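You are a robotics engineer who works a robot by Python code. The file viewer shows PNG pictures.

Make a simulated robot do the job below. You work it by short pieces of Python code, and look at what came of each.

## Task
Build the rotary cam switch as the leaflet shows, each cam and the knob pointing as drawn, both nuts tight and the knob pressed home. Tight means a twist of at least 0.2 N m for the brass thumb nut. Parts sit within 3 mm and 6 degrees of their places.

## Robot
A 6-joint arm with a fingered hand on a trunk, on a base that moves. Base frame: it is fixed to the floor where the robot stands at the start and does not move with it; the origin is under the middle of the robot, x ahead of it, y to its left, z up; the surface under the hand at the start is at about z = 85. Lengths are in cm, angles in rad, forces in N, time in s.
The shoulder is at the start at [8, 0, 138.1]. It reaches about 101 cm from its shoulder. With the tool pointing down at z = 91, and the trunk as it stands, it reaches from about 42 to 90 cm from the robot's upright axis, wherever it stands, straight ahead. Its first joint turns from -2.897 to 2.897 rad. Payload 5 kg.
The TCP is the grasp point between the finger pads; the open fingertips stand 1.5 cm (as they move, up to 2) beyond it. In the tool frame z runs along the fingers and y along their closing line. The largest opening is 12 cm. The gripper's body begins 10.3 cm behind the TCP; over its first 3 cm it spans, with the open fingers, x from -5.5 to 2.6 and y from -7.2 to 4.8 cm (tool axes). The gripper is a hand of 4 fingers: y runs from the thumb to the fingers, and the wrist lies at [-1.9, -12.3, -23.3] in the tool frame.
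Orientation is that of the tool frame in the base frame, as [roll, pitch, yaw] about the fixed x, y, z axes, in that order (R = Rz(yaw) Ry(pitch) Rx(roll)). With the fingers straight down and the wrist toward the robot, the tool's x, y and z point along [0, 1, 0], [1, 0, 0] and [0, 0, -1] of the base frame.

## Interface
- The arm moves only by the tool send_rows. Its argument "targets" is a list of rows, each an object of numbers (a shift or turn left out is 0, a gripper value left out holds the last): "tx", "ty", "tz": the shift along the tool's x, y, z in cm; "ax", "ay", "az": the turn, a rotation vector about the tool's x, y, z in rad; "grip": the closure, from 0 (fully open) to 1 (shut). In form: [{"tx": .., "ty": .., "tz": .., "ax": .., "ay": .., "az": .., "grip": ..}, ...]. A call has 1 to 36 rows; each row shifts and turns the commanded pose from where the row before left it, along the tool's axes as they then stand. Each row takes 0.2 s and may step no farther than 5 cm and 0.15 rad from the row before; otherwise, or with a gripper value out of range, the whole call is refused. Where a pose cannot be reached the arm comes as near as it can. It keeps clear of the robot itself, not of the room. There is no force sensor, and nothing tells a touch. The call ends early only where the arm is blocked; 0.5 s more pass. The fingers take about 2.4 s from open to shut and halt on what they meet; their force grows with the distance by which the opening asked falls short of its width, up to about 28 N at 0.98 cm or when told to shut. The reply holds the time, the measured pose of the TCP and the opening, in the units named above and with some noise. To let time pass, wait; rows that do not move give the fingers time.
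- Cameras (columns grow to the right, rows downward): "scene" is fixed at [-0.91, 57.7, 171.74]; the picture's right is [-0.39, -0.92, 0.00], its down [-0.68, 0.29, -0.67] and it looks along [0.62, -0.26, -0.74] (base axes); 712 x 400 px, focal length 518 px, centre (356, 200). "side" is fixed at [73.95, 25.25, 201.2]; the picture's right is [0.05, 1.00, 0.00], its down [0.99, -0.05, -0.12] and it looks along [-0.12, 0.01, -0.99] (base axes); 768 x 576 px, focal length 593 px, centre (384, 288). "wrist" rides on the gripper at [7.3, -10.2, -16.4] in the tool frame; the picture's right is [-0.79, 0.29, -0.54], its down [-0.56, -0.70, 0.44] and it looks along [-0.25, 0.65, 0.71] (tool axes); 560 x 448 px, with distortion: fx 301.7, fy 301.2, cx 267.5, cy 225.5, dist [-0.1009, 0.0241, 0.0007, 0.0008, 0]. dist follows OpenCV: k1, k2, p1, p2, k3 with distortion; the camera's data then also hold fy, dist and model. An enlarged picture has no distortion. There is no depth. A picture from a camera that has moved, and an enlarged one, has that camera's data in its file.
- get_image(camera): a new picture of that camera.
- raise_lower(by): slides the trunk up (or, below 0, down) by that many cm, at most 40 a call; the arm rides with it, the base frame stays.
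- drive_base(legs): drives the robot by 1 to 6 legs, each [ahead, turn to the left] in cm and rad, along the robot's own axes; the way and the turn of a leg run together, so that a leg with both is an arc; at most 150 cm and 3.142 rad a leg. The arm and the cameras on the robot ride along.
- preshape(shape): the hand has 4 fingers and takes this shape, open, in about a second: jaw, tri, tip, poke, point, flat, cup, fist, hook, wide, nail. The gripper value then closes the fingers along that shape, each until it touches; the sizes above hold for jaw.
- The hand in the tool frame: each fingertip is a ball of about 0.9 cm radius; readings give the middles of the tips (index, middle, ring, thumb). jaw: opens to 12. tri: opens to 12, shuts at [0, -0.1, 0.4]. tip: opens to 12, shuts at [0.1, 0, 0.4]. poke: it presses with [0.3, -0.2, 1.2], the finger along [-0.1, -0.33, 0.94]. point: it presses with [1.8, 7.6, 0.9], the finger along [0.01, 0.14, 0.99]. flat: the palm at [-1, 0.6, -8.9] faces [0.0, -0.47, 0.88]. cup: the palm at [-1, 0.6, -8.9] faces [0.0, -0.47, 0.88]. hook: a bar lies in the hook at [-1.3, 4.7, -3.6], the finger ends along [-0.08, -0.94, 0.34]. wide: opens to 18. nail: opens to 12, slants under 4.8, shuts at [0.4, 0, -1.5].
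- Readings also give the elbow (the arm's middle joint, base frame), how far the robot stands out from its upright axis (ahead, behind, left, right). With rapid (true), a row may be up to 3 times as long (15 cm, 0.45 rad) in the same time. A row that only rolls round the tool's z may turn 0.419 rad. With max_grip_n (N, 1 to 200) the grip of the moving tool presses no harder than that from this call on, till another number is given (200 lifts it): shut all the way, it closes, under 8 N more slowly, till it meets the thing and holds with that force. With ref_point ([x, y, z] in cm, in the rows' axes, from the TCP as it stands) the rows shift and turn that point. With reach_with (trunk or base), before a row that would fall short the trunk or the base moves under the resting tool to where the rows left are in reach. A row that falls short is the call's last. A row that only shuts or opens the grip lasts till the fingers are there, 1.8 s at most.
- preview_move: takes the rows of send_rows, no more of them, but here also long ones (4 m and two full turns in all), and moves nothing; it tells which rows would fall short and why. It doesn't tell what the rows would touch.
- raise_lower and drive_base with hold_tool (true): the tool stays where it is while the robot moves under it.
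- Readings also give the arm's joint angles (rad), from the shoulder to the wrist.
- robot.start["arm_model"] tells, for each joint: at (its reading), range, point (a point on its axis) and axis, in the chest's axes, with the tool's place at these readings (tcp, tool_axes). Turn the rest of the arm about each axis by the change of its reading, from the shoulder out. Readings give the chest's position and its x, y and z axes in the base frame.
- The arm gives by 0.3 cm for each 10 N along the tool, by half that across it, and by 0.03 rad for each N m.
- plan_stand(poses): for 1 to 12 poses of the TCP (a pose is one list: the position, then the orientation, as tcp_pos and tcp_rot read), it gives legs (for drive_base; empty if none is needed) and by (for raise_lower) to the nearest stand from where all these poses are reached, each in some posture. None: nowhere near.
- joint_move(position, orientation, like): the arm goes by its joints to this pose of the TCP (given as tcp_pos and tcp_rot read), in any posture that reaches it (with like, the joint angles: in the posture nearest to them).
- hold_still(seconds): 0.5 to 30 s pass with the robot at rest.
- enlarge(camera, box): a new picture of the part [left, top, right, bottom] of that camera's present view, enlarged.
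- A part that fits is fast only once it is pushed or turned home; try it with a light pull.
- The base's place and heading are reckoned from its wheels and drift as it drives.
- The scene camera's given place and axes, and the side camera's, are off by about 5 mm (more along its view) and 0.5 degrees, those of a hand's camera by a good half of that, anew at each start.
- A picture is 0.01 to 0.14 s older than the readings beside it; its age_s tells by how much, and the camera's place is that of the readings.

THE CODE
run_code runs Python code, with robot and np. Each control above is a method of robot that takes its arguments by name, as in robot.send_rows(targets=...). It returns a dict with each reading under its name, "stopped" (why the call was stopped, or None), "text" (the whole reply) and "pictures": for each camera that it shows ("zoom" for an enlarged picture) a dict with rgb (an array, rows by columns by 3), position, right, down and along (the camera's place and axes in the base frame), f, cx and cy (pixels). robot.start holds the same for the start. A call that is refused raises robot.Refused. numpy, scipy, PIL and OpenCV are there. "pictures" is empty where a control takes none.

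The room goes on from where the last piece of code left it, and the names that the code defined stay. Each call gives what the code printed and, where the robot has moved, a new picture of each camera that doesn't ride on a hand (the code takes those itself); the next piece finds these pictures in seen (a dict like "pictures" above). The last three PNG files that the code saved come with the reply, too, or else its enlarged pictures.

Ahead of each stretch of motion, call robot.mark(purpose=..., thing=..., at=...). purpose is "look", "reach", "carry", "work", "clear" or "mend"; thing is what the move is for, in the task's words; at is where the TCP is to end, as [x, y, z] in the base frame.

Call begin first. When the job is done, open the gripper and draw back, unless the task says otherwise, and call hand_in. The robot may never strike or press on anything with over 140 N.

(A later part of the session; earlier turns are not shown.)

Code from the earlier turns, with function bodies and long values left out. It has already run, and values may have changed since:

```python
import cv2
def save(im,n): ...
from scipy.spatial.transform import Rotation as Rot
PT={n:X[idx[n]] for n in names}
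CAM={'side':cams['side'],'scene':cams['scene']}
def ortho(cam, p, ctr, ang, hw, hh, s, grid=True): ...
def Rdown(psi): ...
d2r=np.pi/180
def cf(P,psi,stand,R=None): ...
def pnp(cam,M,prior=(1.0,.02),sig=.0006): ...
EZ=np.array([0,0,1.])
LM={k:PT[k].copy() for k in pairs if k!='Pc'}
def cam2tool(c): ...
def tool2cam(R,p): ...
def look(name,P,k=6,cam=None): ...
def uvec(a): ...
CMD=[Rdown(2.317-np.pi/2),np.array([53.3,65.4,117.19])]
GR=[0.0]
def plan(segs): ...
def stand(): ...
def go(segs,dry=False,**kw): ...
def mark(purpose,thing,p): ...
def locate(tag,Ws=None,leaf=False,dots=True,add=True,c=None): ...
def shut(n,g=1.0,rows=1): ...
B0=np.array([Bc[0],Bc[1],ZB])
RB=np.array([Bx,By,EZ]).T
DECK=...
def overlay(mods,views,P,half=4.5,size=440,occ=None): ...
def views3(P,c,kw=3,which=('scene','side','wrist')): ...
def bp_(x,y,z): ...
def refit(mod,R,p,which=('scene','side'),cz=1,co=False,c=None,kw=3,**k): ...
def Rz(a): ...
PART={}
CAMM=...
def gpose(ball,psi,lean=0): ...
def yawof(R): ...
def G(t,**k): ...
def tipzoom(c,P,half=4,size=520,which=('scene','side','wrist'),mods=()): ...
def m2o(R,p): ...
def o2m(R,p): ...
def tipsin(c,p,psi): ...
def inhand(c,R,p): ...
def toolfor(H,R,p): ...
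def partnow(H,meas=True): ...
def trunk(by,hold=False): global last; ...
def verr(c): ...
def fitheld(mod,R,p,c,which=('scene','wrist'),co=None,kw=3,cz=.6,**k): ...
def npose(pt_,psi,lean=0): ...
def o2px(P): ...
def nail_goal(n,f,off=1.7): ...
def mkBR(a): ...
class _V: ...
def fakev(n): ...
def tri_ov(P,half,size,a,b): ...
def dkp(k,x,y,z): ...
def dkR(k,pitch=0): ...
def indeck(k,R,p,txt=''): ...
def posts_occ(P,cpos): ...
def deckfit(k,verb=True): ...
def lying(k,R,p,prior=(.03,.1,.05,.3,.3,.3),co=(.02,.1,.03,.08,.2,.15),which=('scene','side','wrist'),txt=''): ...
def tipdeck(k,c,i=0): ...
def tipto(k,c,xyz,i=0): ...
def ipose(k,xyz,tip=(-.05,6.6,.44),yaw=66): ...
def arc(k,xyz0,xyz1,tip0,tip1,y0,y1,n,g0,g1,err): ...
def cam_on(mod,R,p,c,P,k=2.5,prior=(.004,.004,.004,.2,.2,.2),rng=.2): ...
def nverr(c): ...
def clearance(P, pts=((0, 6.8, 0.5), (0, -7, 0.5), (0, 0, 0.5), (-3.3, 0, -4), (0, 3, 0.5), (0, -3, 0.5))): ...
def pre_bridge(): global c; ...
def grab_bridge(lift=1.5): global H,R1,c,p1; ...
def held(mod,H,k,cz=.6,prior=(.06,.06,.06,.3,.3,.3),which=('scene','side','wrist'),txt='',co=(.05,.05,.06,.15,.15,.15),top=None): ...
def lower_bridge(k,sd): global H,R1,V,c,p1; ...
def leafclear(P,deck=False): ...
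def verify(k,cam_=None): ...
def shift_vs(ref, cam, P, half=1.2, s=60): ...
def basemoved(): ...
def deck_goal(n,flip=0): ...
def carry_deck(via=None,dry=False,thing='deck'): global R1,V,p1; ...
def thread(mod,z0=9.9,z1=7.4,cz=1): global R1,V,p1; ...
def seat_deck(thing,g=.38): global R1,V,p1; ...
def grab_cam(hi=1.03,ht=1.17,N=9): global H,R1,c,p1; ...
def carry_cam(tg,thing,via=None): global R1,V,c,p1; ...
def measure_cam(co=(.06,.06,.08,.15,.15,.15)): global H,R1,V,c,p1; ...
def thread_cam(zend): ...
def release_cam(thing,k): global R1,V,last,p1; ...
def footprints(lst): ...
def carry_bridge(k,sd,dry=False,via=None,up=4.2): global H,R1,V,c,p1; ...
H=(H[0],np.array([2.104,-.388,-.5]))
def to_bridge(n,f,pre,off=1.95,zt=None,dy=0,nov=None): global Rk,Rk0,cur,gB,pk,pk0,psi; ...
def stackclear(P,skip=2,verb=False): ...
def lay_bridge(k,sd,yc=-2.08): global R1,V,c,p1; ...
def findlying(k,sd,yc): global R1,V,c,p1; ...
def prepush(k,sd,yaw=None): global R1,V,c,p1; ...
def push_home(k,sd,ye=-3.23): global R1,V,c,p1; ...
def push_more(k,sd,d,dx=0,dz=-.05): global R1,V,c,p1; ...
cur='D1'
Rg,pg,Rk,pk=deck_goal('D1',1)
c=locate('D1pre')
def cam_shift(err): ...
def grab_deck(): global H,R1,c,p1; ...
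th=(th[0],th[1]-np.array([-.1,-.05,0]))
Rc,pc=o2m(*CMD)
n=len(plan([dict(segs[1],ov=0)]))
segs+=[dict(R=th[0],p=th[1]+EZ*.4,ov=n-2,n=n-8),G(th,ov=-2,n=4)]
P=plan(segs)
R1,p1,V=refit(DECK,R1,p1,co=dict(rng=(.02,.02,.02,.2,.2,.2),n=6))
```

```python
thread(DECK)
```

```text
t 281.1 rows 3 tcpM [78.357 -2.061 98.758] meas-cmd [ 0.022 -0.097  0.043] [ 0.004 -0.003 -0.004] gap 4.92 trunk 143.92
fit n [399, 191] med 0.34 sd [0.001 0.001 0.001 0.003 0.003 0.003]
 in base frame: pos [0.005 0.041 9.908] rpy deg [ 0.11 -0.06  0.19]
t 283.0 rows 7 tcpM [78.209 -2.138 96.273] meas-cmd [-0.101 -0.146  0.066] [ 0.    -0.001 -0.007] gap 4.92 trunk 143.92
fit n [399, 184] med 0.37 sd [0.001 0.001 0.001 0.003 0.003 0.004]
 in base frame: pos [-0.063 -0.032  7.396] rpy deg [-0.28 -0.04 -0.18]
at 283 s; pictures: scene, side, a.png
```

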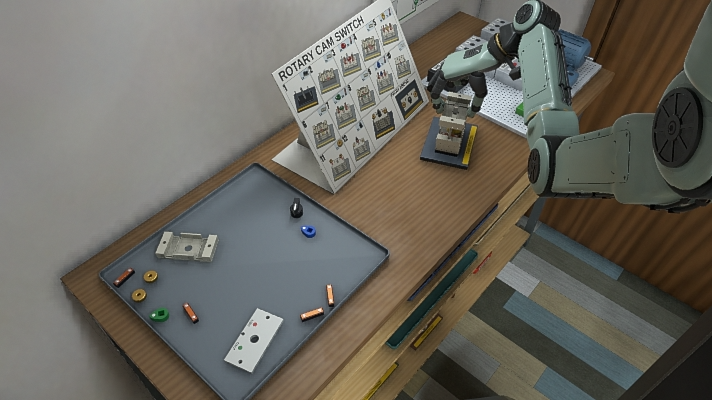

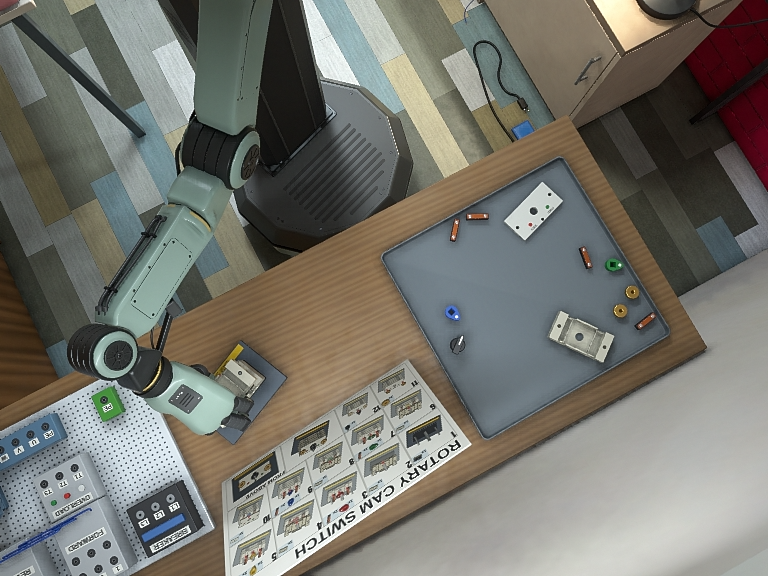

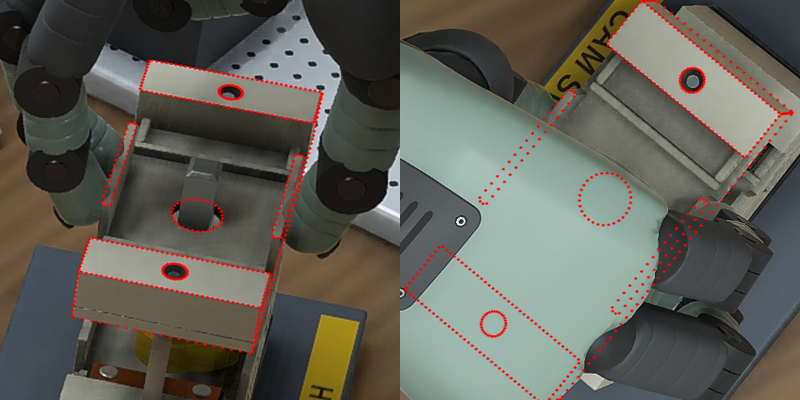

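```python
seat_deck('deck');basemoved()
```

```text
t 284.8 rows 7 tcpM [78.28  -2.099 92.456] meas-cmd [-0.091 -0.082  0.102] [-0.004  0.001 -0.01 ] gap 4.92 trunk 143.92
fit n [349, 176] med 0.32 sd [0.001 0.001 0.001 0.003 0.003 0.004]
 in base frame: pos [ 0.007 -0.027  3.605] rpy deg [-0.04 -0.03 -0.29]
t 286.5 rows 1 tcpM [78.3   -2.108 92.446] meas-cmd [-0.071 -0.092  0.092] [-0.004  0.001 -0.01 ] gap 7.45 trunk 143.92
t 287.8 rows 5 tcpM [78.297 -2.083 99.4  ] meas-cmd [-0.074 -0.067  0.1  ] [-0.005  0.001 -0.01 ] gap 7.45 trunk 143.92
deck in base frame: pos [ 0.024 -0.058  3.602] rpy deg [-0.01 -0.01  0.11]
Traceback (most recent call last):
  File "code124", line 2, in <module>
    seat_deck('deck');basemoved()
                      ~~~~~~~~~^^
  File "code80", line 7, in basemoved
    for P,h in[(bp_(-4.7,0,9.0),.3),(bp_(4.7,0,9.0),.3),(bp_(0,0,9.73),.45),(bp_(-2,-4.8,-1),.7),(bp_(2.5,-4.8,-1),.7)]:print(shift_vs(zs1,CAM['side'],P,h),end=' ')
                                                                                                                              ~~~~~~~~^^^^^^^^^^^^^^^^^^^^^
  File "code80", line 5, in shift_vs
    k=subpk(cv2.matchTemplate(b,a,cv2.TM_CCOEFF_NORMED));return np.array([k[0]/s-.4,k[1]/s-.4,k[2]])
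                                                                          ~^^^
TypeError: 'NoneType' object is not subscriptable
at 288 s; pictures: scene, side, a.png
```

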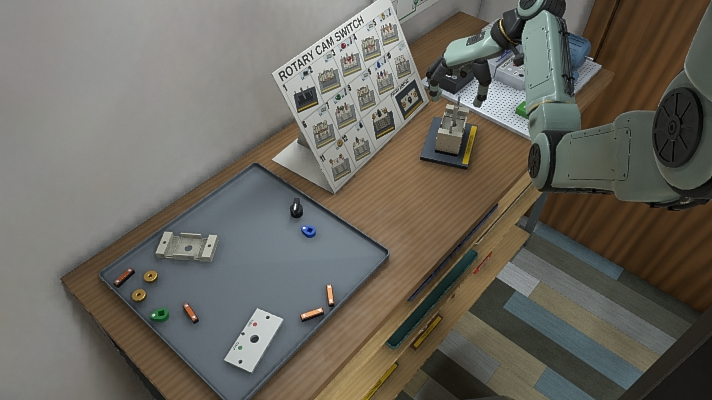

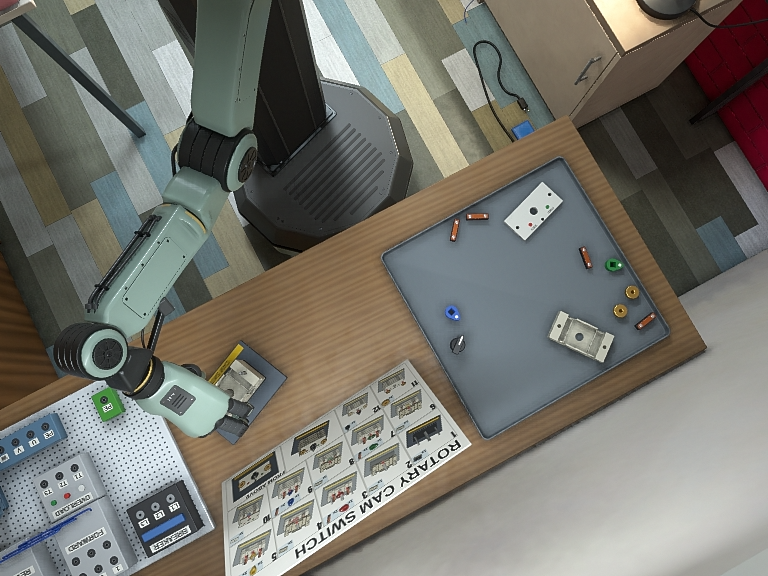

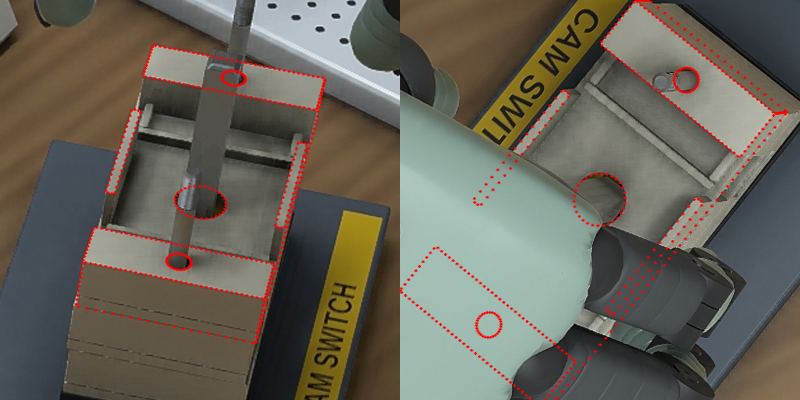

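```python
r=robot.preshape(shape='tip');last=r;GR[0]=0
cur='green';Rk,pk=PART['green'];psi=yawof(Rk)-90*d2r+25*d2r;ln=10*d2r;ball=pk+EZ*1.1;tg=RB@Rz(np.pi)
print(yawof(tg)/d2r,psi/d2r)
Rc,pc=o2m(*CMD);t=gpose(ball+EZ*7.9,psi,ln)
segs=[dict(R=t[0],p=[t[1][0],t[1][1],pc[2]],g=.67,ramp=4,v=4.2),G(t,ov=9,n=9)]
P=go(segs,dry=True);print(leafclear(P),stackclear(P,0),[o2m(R,p)[1].round(1).tolist() for R,p,g in P[::2]])
save(np.zeros((8,8,3),'u1'),'a.png')
```

```text
139.01179407974035 17.894103043185012
rows 23 margin,elbow (np.float64(0.29730797663707875), np.float64(105.59067157397928)) max step 4.0646826245217 0.029685823003910785
4.8 2.9 [[78.2, -1.5, 99.3], [77.1, 2.3, 99.3], [75.1, 9.5, 99.3], [72.9, 17.2, 99.3], [70.6, 24.9, 99.3], [68.4, 32.7, 99.3], [66.2, 40.4, 99.3], [64.0, 48.1, 99.2], [61.8, 55.8, 98.0], [59.6, 63.5, 96.6], [58.0, 69.2, 95.1], [57.4, 71.2, 94.6]]
at 289 s; pictures: scene, side, a.png
```

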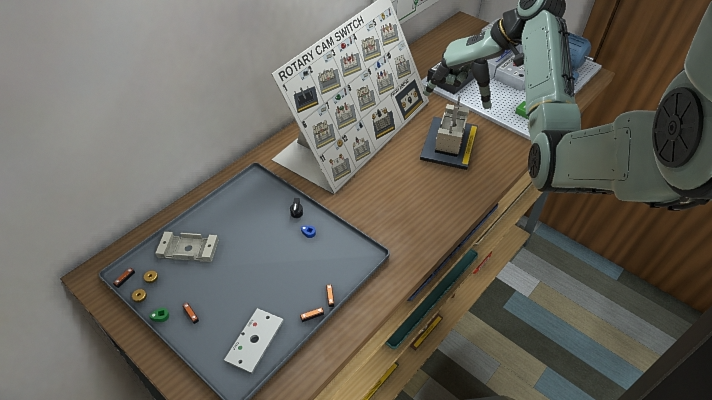

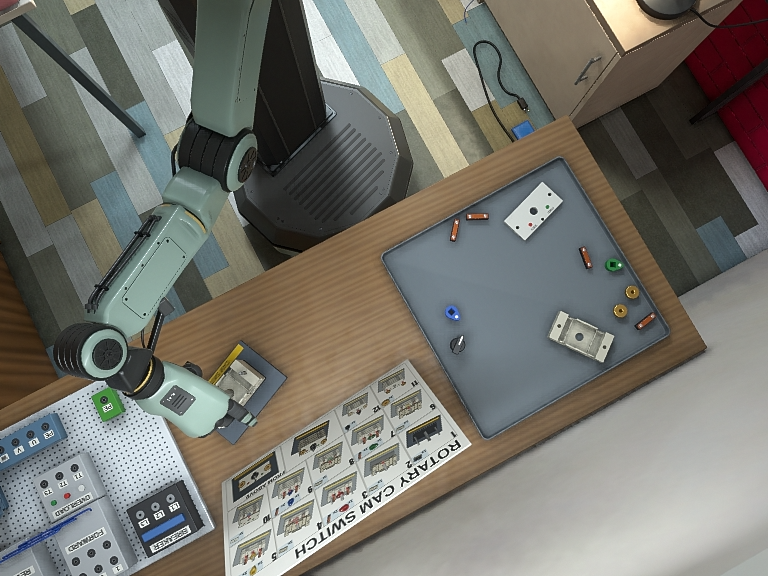

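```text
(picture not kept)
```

```python
mark('reach','green cam',gpose(ball,psi,ln)[1]);go(segs,max_grip_n=20);trunk(-5.9)
c=locate('greenpre');tipsin(c,pk,psi);print(last['fingertips'])
save(tipzoom(c,pk+EZ*2,half=5,size=480,mods=[(CAMM,Rk,pk)]),'a.png')
```

```text
t 293.8 rows 23 tcpM [57.522 71.217 94.822] meas-cmd [0.122 0.045 0.257] [0.002 0.002 0.003] gap 4.17 trunk 143.92
t 295.1 trunk [10.04, 8.23, 137.98] meas-cmd [0.232 0.095 0.367] [ 0.003  0.001 -0.005] None
greenpre 4 err px 0.05 tool(vision)-cmd [0.282 0.026 0.306] [ 0.006  0.001 -0.006]
tips rel [-0.137  3.264  3.405 -0.081 -2.656  3.567]
[[-0.02, 2.91, 0.47], [-1.12, -0.4, -5.51], [-3.27, -0.79, -6.41], [0.03, -3.01, 0.31]]
at 295 s; pictures: scene, side, a.png
```

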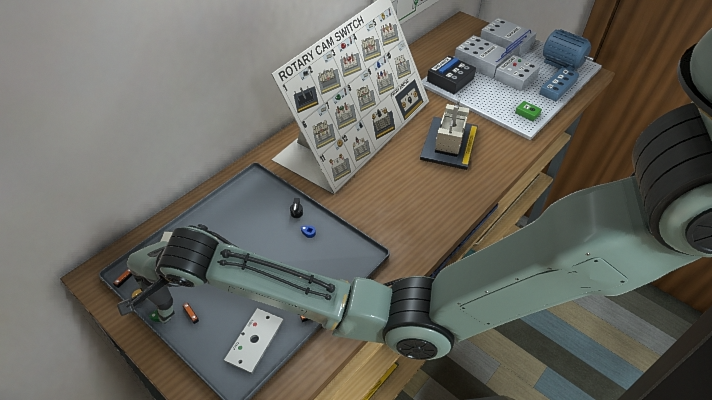

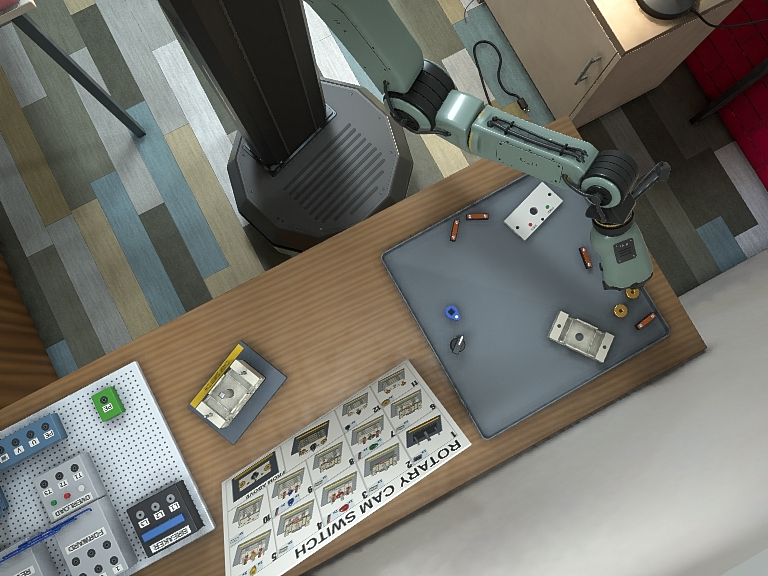

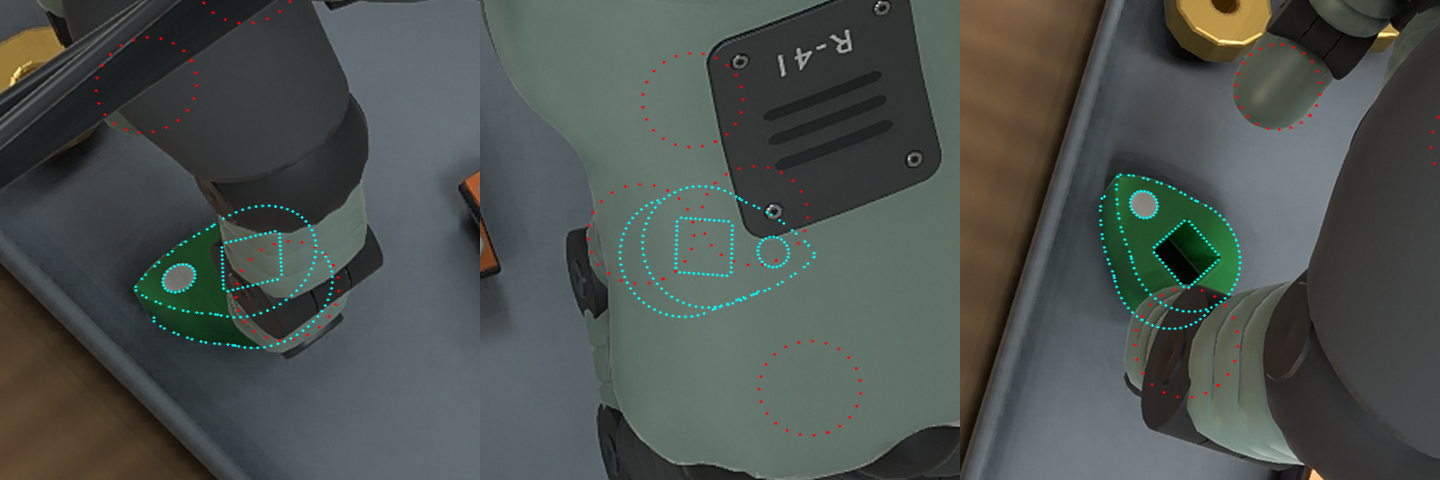

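```python
_pnp=pnp
def pnp(cam,M,prior=(1.0,.02),sig=.0006):
    if len(M)==0:return cam,0.
    return _pnp(cam,M,prior if len(M)>2 else (.3,.005),sig)
grab_cam()
```

```text
tips rel [-0.137  3.264  3.405 -0.081 -2.656  3.567]
t 296.3 rows 5 tcpM [57.273 71.352 86.556] meas-cmd [0.149 0.141 0.287] [-0.     0.006 -0.006] gap 4.17 trunk 137.99
t 297.0 rows 1 tcpM [57.256 71.171 86.626] meas-cmd [ 0.129 -0.039  0.357] [-0.001  0.008 -0.006] gap 3.25 trunk 137.98
[[0.05, 2.28, 0.45], [-1.12, -0.4, -5.51], [-3.27, -0.79, -6.41], [-0.01, -2.78, 0.39]]
greengrip 3 err px 0.05 tool(vision)-cmd [0.191 0.004 0.474] [ 0.003  0.004 -0.008]
tips rel [ 0.043  2.285  1.22   0.013 -2.775  1.263]
t 298.6 rows 3 tcpM [57.307 71.099 87.968] meas-cmd [ 0.178 -0.112  0.1  ] [ 0.004 -0.003 -0.006] gap 2.05 trunk 137.98
[[0.3, 1.67, 0.49], [-1.08, -0.37, -6.51], [-3.3, -0.71, -7.42], [0.03, -2.2, 0.31]]
greenlift 3 err px 0.02 tool(vision)-cmd [ 0.282 -0.045  0.213] [ 0.002 -0.001 -0.008]
fit n [139] med 0.34 sd [0.009 0.007 0.007 0.025 0.01  0.035]
[-0.219 -0.052  1.481] [ 0.649 -0.768  2.2  ] H [-0.11  -0.308  1.513]
at 299 s; pictures: scene, side, a.png
```

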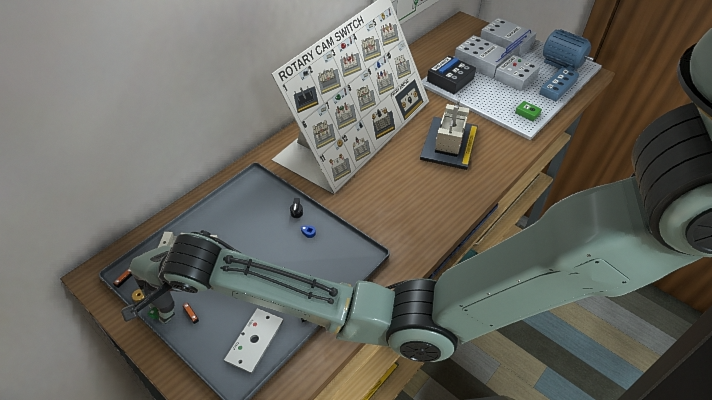

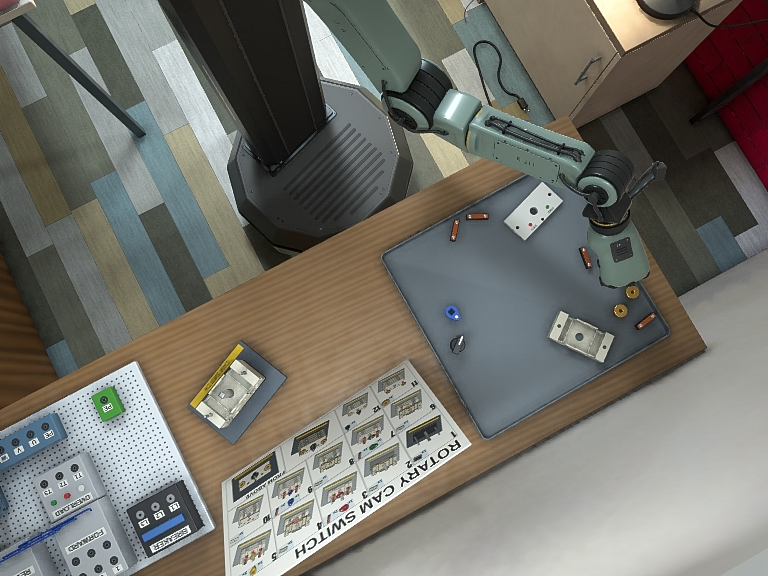

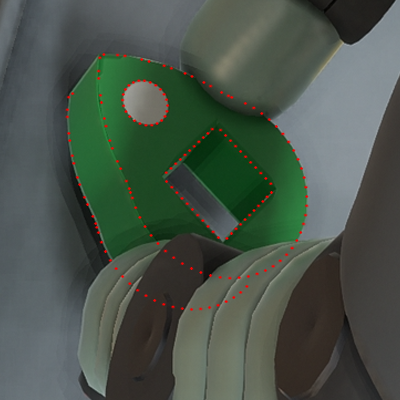

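```python
th=toolfor(H,tg,bp_(0,0,10.5));print(cf(m2o(*th)[1],0,stand(),m2o(*th)[0])['ok'],[cf(m2o(th[0],th[1]-EZ*d)[1],0,stand(),m2o(*th)[0])['ok'] for d in(2,5)])
carry_cam(tg,'green cam')
```

```text
0.06877127847714837 [np.float64(0.10846138200938826), np.float64(0.17584617820306025)]
rows 28 margin,elbow (np.float64(0.026303243831476975), np.float64(100.56646319115124)) max step 3.675244307212019 0.04441518619722106
leaf 5.8 posts 0.68 [[-64.7, 41.6, 0.5], [-63.2, 40.6, 2.9], [-55.5, 35.7, 4.2], [-46.2, 29.7, 5.6], [-37.0, 23.8, 7.1], [-27.7, 17.9, 8.6], [-18.5, 11.9, 10.1], [-9.2, 6.0, 10.5], [-1.5, 1.1, 10.5]]
t 304.7 rows 28 tcpM [78.753 -2.437 98.918] meas-cmd [ 0.055 -0.125 -0.165] [ 0.006  0.005 -0.009] gap 2.1 trunk 137.98
[[0.19, 1.62, 0.39], [-1.16, -0.3, -6.8], [-3.32, -0.46, -7.8], [0.08, -2.21, 0.41]]
fit n [156, 97, 123] med 0.52 sd [0.005 0.005 0.004 0.006 0.006 0.005]
cam pos [ 0.092  0.019 10.585] rpy [ 1.1 -0.  -3.3] slip [-0.042  0.057  0.063] verr [-0.062 -0.153  0.154]
at 305 s; pictures: scene, side, a.png
```

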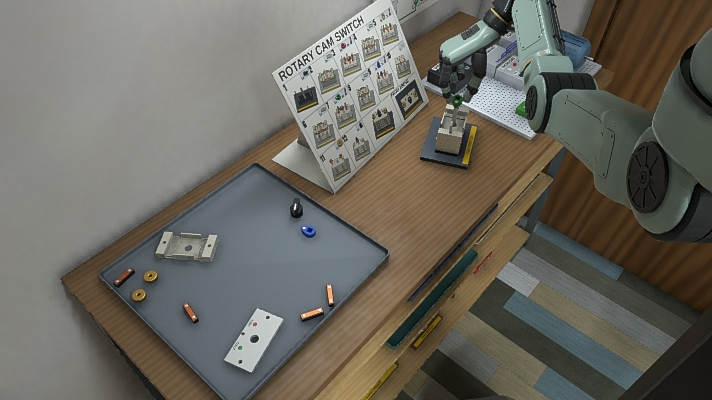

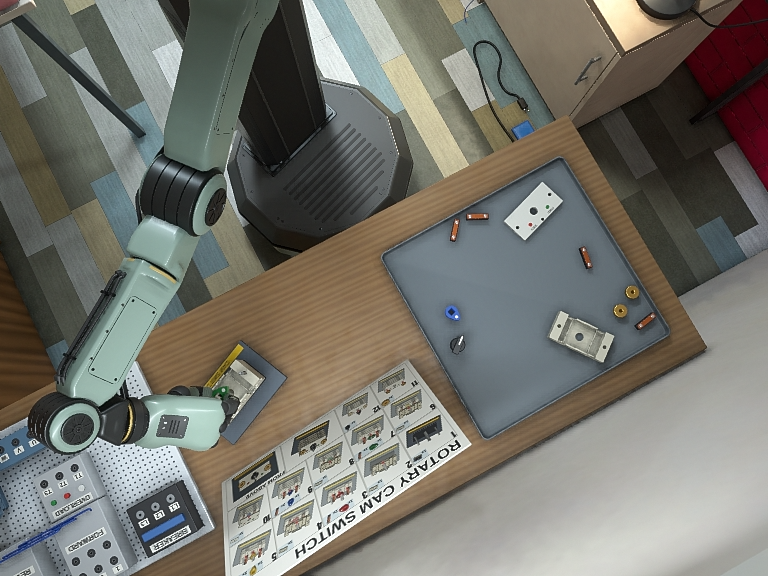

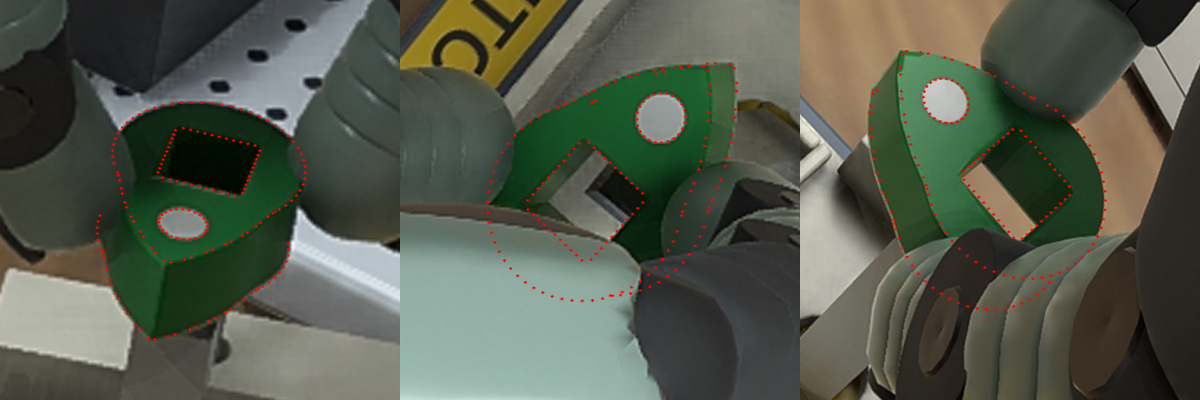

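```python
thread_cam(5.55)
```

```text
t 305.7 rows 3 tcpM [78.682 -2.377 98.587] meas-cmd [ 0.067 -0.144  0.097] [ 0.004 -0.002 -0.004] gap 2.23 trunk 137.98
fit n [161, 89, 125] med 0.56 sd [0.005 0.004 0.004 0.006 0.007 0.005]
cam pos [-0.04   0.087 10.075] rpy [ 0.9 -0.2  0.2] slip [ 0.004  0.034 -0.024] verr [-0.042 -0.094  0.209]
t 306.9 rows 5 tcpM [78.503 -2.435 96.694] meas-cmd [-0.102 -0.121 -0.017] [ 0.003  0.003 -0.008] gap 2.27 trunk 137.98
fit n [136, 73, 92] med 0.36 sd [0.006 0.005 0.004 0.006 0.008 0.005]
cam pos [-0.017 -0.023  8.28 ] rpy [ 0.6 -0.9  0.2] slip [-0.03   0.014 -0.011] verr [-0.096 -0.097  0.183]
t 308.4 rows 5 tcpM [78.584 -2.388 93.958] meas-cmd [-0.074 -0.076 -0.018] [ 0.009 -0.    -0.005] gap 2.19 trunk 137.98
fit n [96, 70, 77] med 0.49 sd [0.007 0.006 0.004 0.008 0.01  0.009]
cam pos [-0.02  -0.006  5.57 ] rpy [-0.4 -0.   3.3] slip [-0.03  -0.027 -0.003] verr [-0.133 -0.058  0.206]
[[0.2, 1.77, 0.32], [-1.15, -0.4, -6.43], [-3.23, -0.73, -7.44], [-0.06, -2.23, 0.29]]
at 308 s; pictures: scene, side, a.png
```

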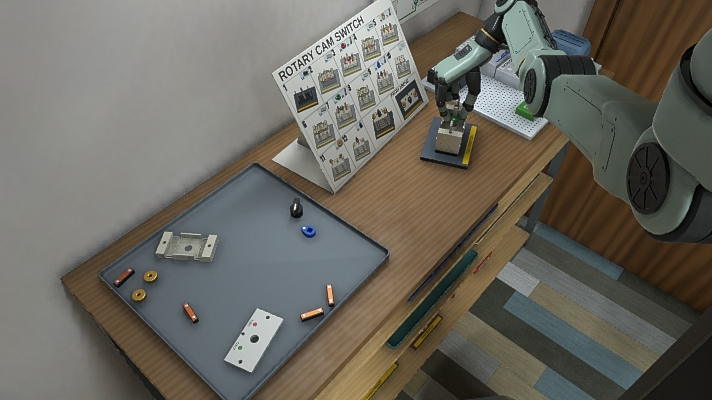

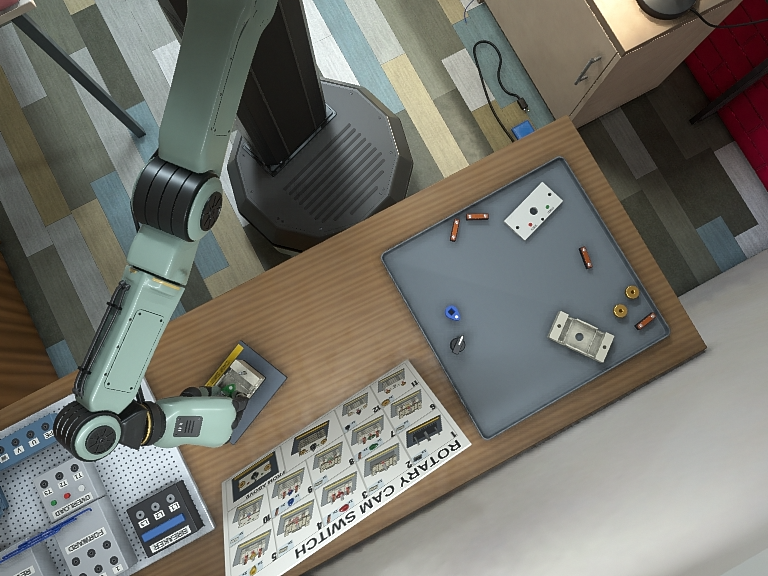

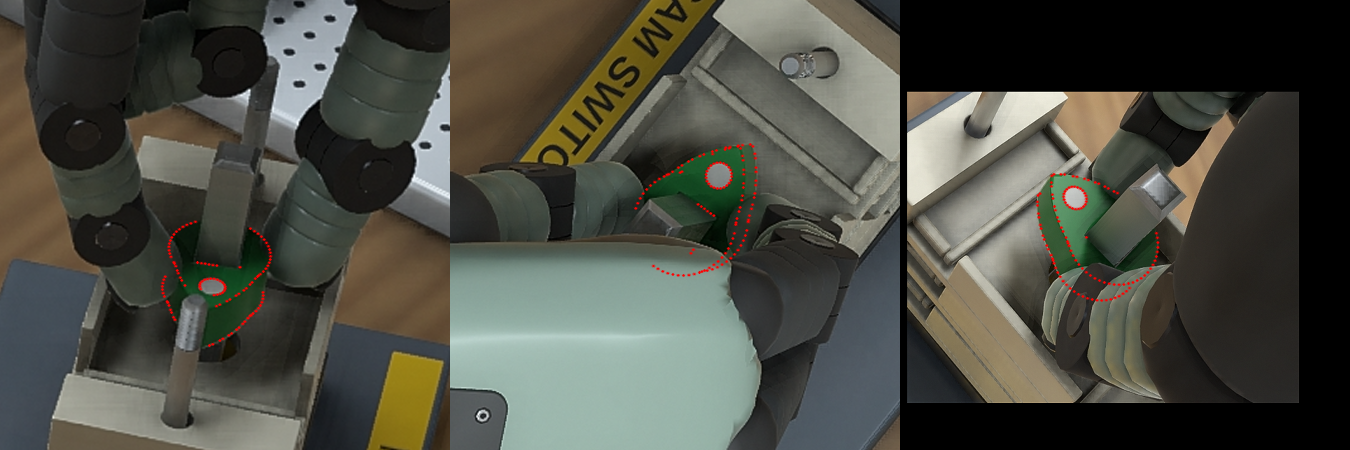

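```python
release_cam('green cam',2)
```

```text
t 309.9 rows 1 tcpM [78.624 -2.408 93.948] meas-cmd [-0.034 -0.096 -0.028] [ 0.006  0.001 -0.004] gap 2.91 trunk 137.98
t 311.4 rows 5 tcpM [78.713 -2.448 99.138] meas-cmd [ 0.054 -0.137 -0.061] [ 0.005  0.    -0.004] gap 3.02 trunk 137.98
fit n [98, 113] med 0.44 sd [0.006 0.007 0.005 0.008 0.008 0.01 ]
green cam in base frame: pos [-0.031  0.003  4.019] rpy deg [  0.1    0.05 179.87]
at 311 s; pictures: scene, side, a.png
```

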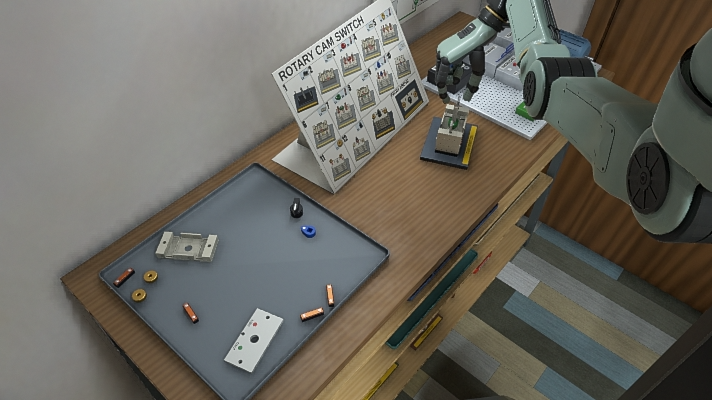

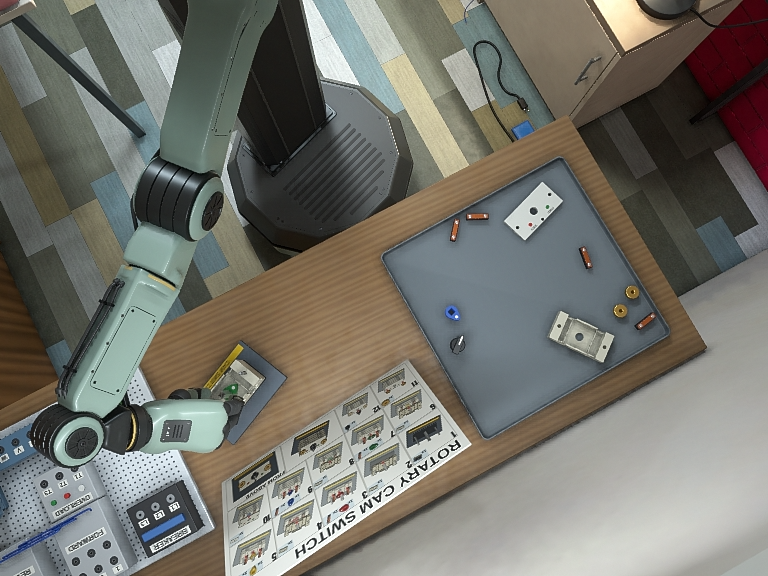

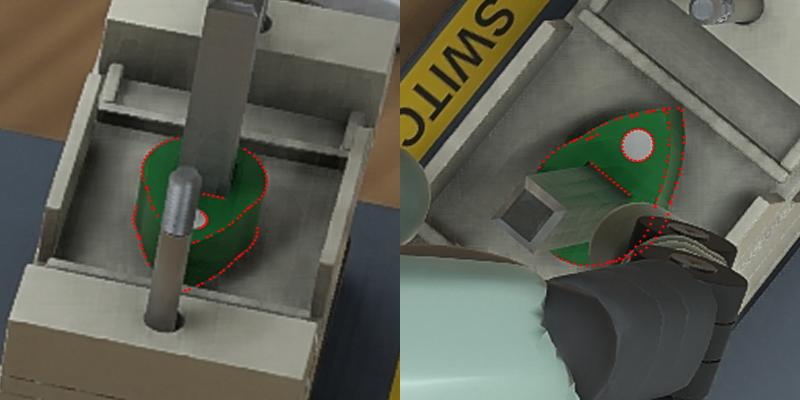

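```python
def fp2(lst,ctr,hw=9,s=45,z=85.8):
    cam,p=look('side',np.array([*ctr,85.8]),4)
    im=ortho(cam,p,[*ctr,z],-np.pi/2,hw,hw,s,grid=1)
    px=lambda P:(int((hw-(P[1]-ctr[1]))*s),int((hw-(P[0]-ctr[0]))*s))
    for n,f,off,dy in lst:
        g,ps,R,p=nail_goal(n,f,off);ps+=dy*d2r;y=uvec(ps);x=uvec(ps+np.pi/2)
        for a,b,r_,col in[(.15,-2.1,1.0,(255,0,0)),(.05,-3.4,1.05,(255,0,0)),(-.1,-4.8,1.12,(255,128,0)),(.1,2.1,.87,(0,255,255)),(.1,3.9,1.05,(0,160,255))]:cv2.circle(im,px(g+x*a+y*b),int(r_*s),col,1,cv2.LINE_AA)
        cv2.putText(im,n,px(g-y*4.8),0,.45,(255,255,0),1)
    return im
save(np.hstack([fp2([('B2',1,1.9,0),('B1',0,1.9,0)],(47,42)),fp2([('B8',1,1.9,0)],(67,74))]),'a.png')
save(np.hstack([overlay([],views3(np.array([46,42,85.8]),None,3,('scene',)),np.array([46,42,85.8]),8,700),overlay([],views3(np.array([67,75,85.8]),None,3,('scene',)),np.array([67,75,85.8]),8,700)]),'b.png')
print([k for k in PT])
```

```text
['B1a', 'B1b', 'B2a', 'B2b', 'B3a', 'B3b', 'B4a', 'B4b', 'B5a', 'B5b', 'B6a', 'B6b', 'B7a', 'B7b', 'B8a', 'B8b', 'D1a', 'D1b', 'D2a', 'D2b', 'D3a', 'D3b', 'D4a', 'D4b', 'L0', 'L1', 'L10', 'L11', 'L12', 'L13', 'L14', 'L15', 'L16', 'L17', 'L18', 'L19', 'L2', 'L3', 'L4', 'L5', 'L6', 'L7', 'L8', 'L9', 'Pa', 'Pb', 'Pc', 'Pg', 'Pk', 'Pr', 'bRB', 'bRF', 'blue', 'green', 'kRB', 'kRF', 'red', 'rodL', 'shaft', 'yellow', 'yRF', 'yRB', 'yLB', 'kLB', 'kLF', 'bLB', 'rodR', 'nut1', 'nut2', 'kn_w0', 'kn_w1', 'kn_tail1', 'kn_tail2', 'D3c']
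at 311 s; pictures: a.png, b.png
```

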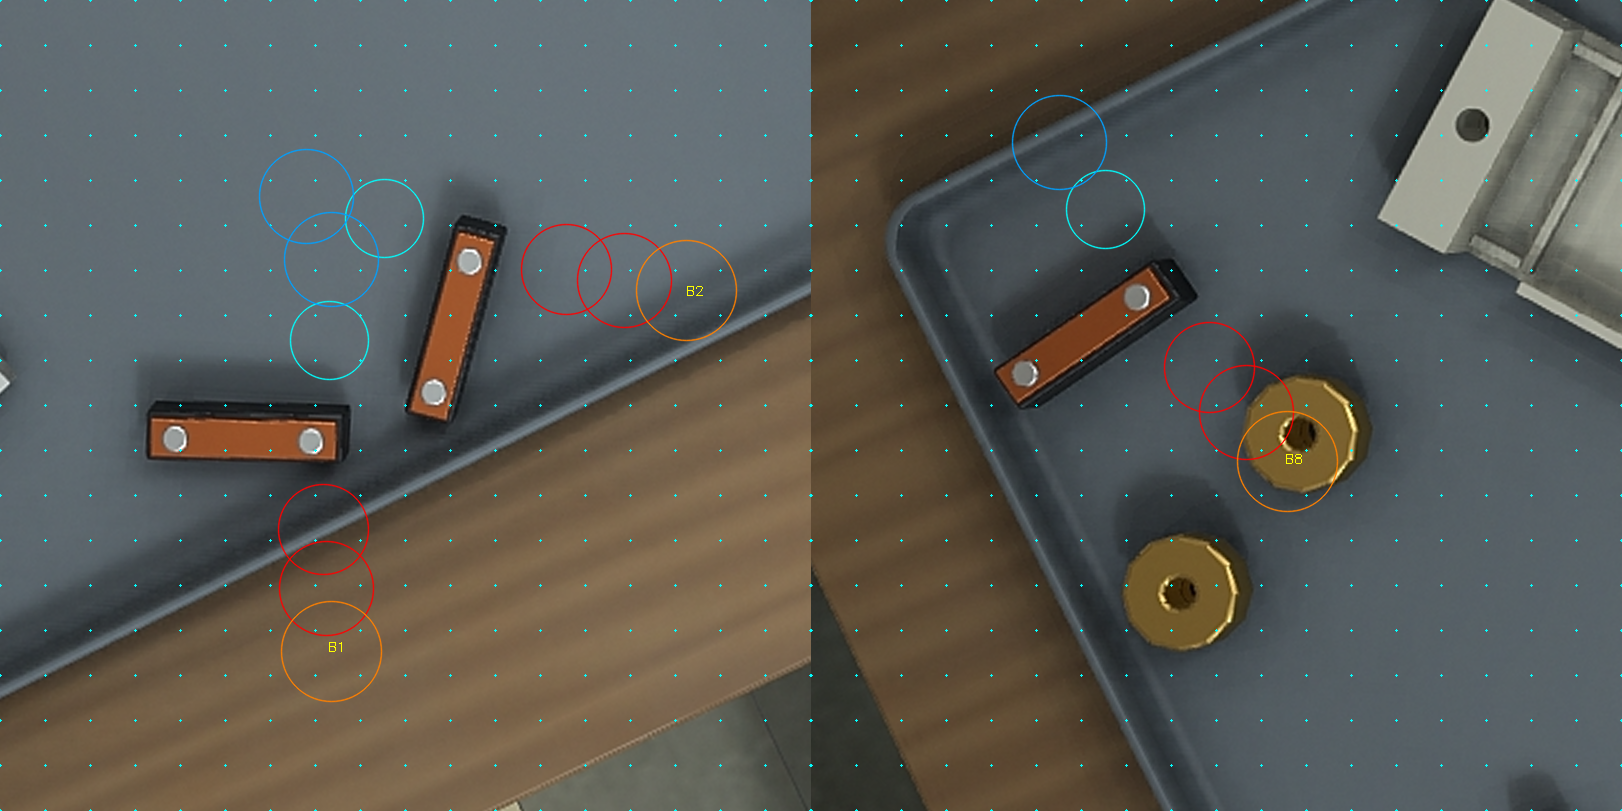

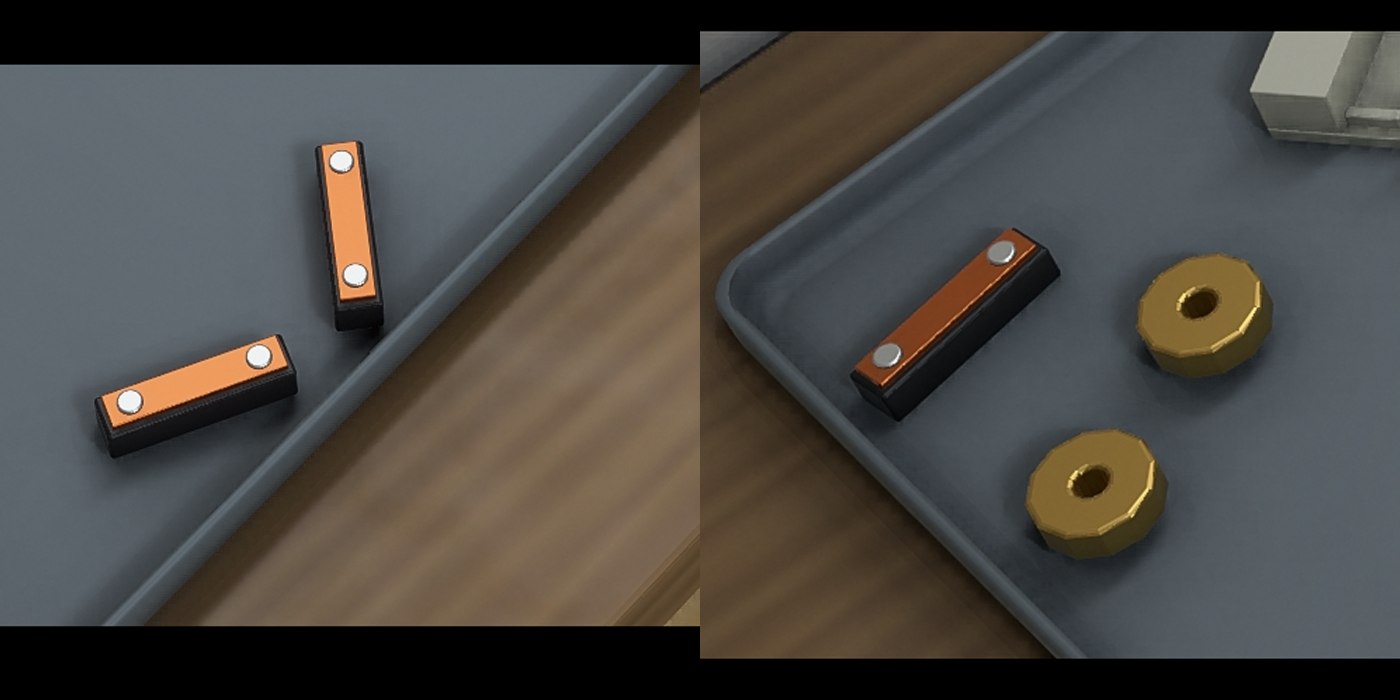

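```python
ims=[]
rimang=24.5*d2r+np.pi/2
for ctr,ang in(((44.6,43),rimang),((68,80.2),24.5*d2r),((73.3,76),rimang)):
    row=[]
    for nm in('side','scene'):
        cam,p=look(nm,np.array([*ctr,86]),6)
        row.append(ortho(cam,p,[*ctr,86.0],ang,2.5,2.5,70,grid=.5))
    ims.append(np.hstack(row))
save(np.vstack(ims),'a.png')
for nm in('side','scene'):print(CAM[nm][1])
```

```text
[ 74.225  25.541 200.728]
[ -1.185  57.409 172.212]
at 311 s; pictures: a.png
```

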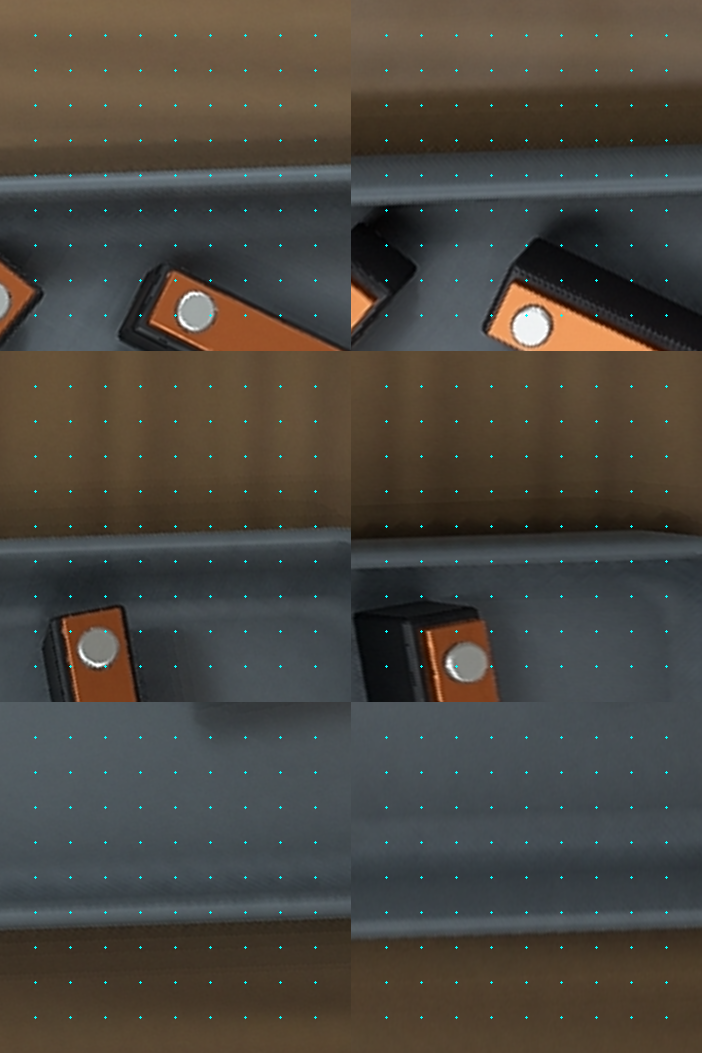

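```python
r=robot.preshape(shape='nail');last=r;GR[0]=0
segs=to_bridge('B7',1,[],off=1.9,zt=14.6);segs[0]['v']=4.2;segs[-1]['ov']=9;segs[-1]['v']=1.8
P=go(segs,dry=True);print(stackclear(P,0),leafclear(P),[o2m(R,p)[1].round(1).tolist() for R,p,g in P[::2]]);print([round(float(cf(p,0,stand(),R)['ok']),2) for R,p,g in P])
save(np.zeros((8,8,3),'u1'),'a.png')
```

```text
rows 27 margin,elbow (np.float64(-0.08943097389652), np.float64(106.11061969032315)) max step 3.7955001872293086 0.030227808806201503
stack clearance 2.0 leaf 8.0
rows 23 margin,elbow (np.float64(-0.08966144451655422), np.float64(106.02501990646972)) max step 4.3422352797984685 0.03190713151765723
1.9 7.8 [[78.5, -1.8, 99.2], [77.3, 2.0, 99.2], [75.2, 9.2, 99.2], [72.8, 16.9, 99.2], [70.5, 24.6, 99.2], [68.2, 32.3, 99.2], [65.9, 39.9, 99.2], [63.5, 47.6, 97.9], [61.2, 55.3, 94.6], [59.0, 62.5, 91.3], [57.9, 66.4, 88.0], [57.7, 66.8, 86.6]]
[0.05, 0.02, -0.01, -0.05, -0.07, -0.09, -0.09, -0.09, -0.08, -0.06, -0.04, -0.02, 0.01, 0.05, 0.1, 0.17, 0.25, 0.33, 0.4, 0.47, 0.53, 0.56, 0.57]
at 312 s; pictures: scene, side, a.png
```

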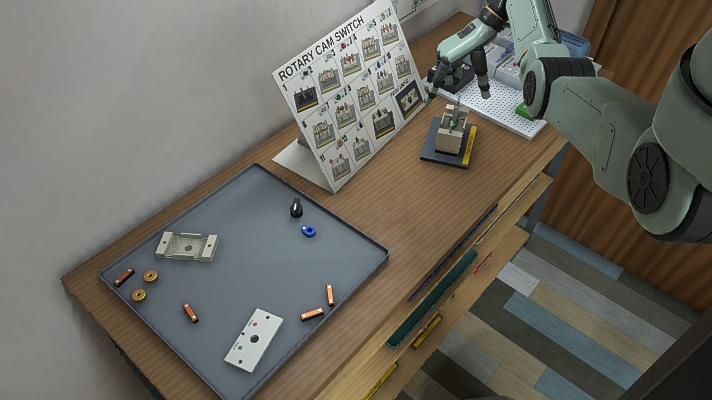

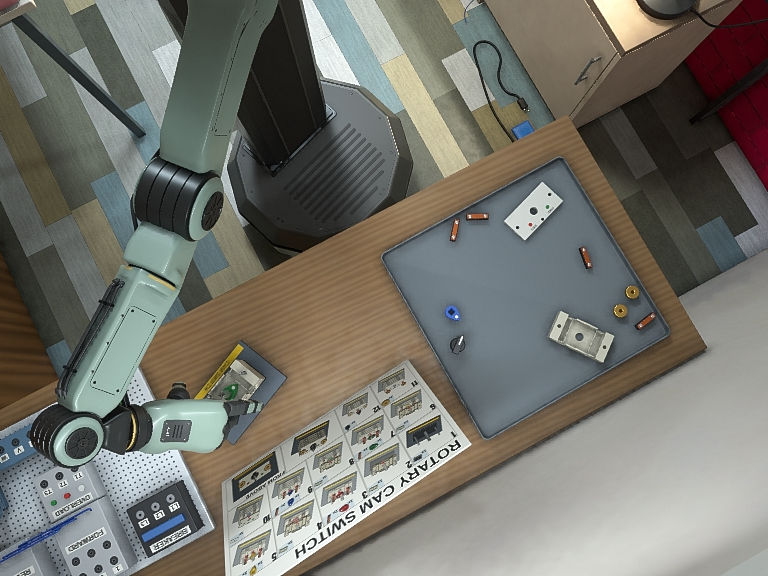

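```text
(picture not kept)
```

```python
def margins(P):return [round(float(cf(p,0,stand(),R)['ok']),2) for R,p,g in P]
def track(P,k=2):return [o2m(R,p)[1].round(1).tolist() for R,p,g in P[::k]]
Rc,pc=o2m(*CMD);Rt,pt_=npose(gB+EZ*2,psi)
R0=Rdown(70*d2r)
segs=[dict(R=Rc,p=[*pt_[:2],pc[2]],g=.81,ramp=4,v=4.2,n=22),dict(R=R0,p=[*pt_[:2],pc[2]],n=6,ov=22),dict(R=R0,p=[*pt_[:2],92],n=11,ov=17),dict(R=Rt,p=[*pt_[:2],92],n=11,ov=11),dict(R=Rt,p=pt_,n=6,ov=4)]
P=go(segs,dry=True);print(stackclear(P,0),leafclear(P),track(P),margins(P))
if min(margins(P))>0 and stackclear(P,0)>1.5:
    mark('reach','contact bridge',npose(gB,psi)[1]);go(segs,max_grip_n=20);pre_bridge()
    save(tipzoom(c,gB+EZ*3-uvec(psi)*2,half=5,size=700,which=('scene','wrist')),'b.png')
```

```text
rows 24 margin,elbow (np.float64(0.01397631390360865), np.float64(101.82002303098069)) max step 4.094590000932203 0.07204389414401659
1.8 5.6 [[78.5, -1.8, 99.2], [77.3, 2.0, 99.2], [75.2, 9.2, 99.2], [72.8, 16.9, 98.5], [70.5, 24.6, 96.9], [68.2, 32.3, 95.2], [65.9, 39.9, 93.5], [63.5, 47.6, 92.2], [61.2, 55.3, 92.0], [59.0, 62.5, 91.7], [57.9, 66.4, 89.3], [57.7, 66.8, 86.9]] [0.05, 0.03, 0.01, 0.02, 0.02, 0.03, 0.05, 0.08, 0.11, 0.15, 0.19, 0.24, 0.27, 0.3, 0.33, 0.35, 0.37, 0.4, 0.43, 0.46, 0.5, 0.54, 0.56, 0.57]
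t 317.5 rows 24 tcpM [57.981 66.772 86.907] meas-cmd [ 0.266 -0.072  0.266] [ 0.003  0.001 -0.003] gap 2.28 trunk 137.98
B7pre 4 err px 0.05 tool(vision)-cmd [0.249 0.093 0.41 ] [-0.002  0.002 -0.005]
tips rel [-2.057  2.029  3.469 -2.138 -2.171  3.553]
err [0.249 0.093 0.41 ]
at 317 s; pictures: scene, side, a.png, b.png
```

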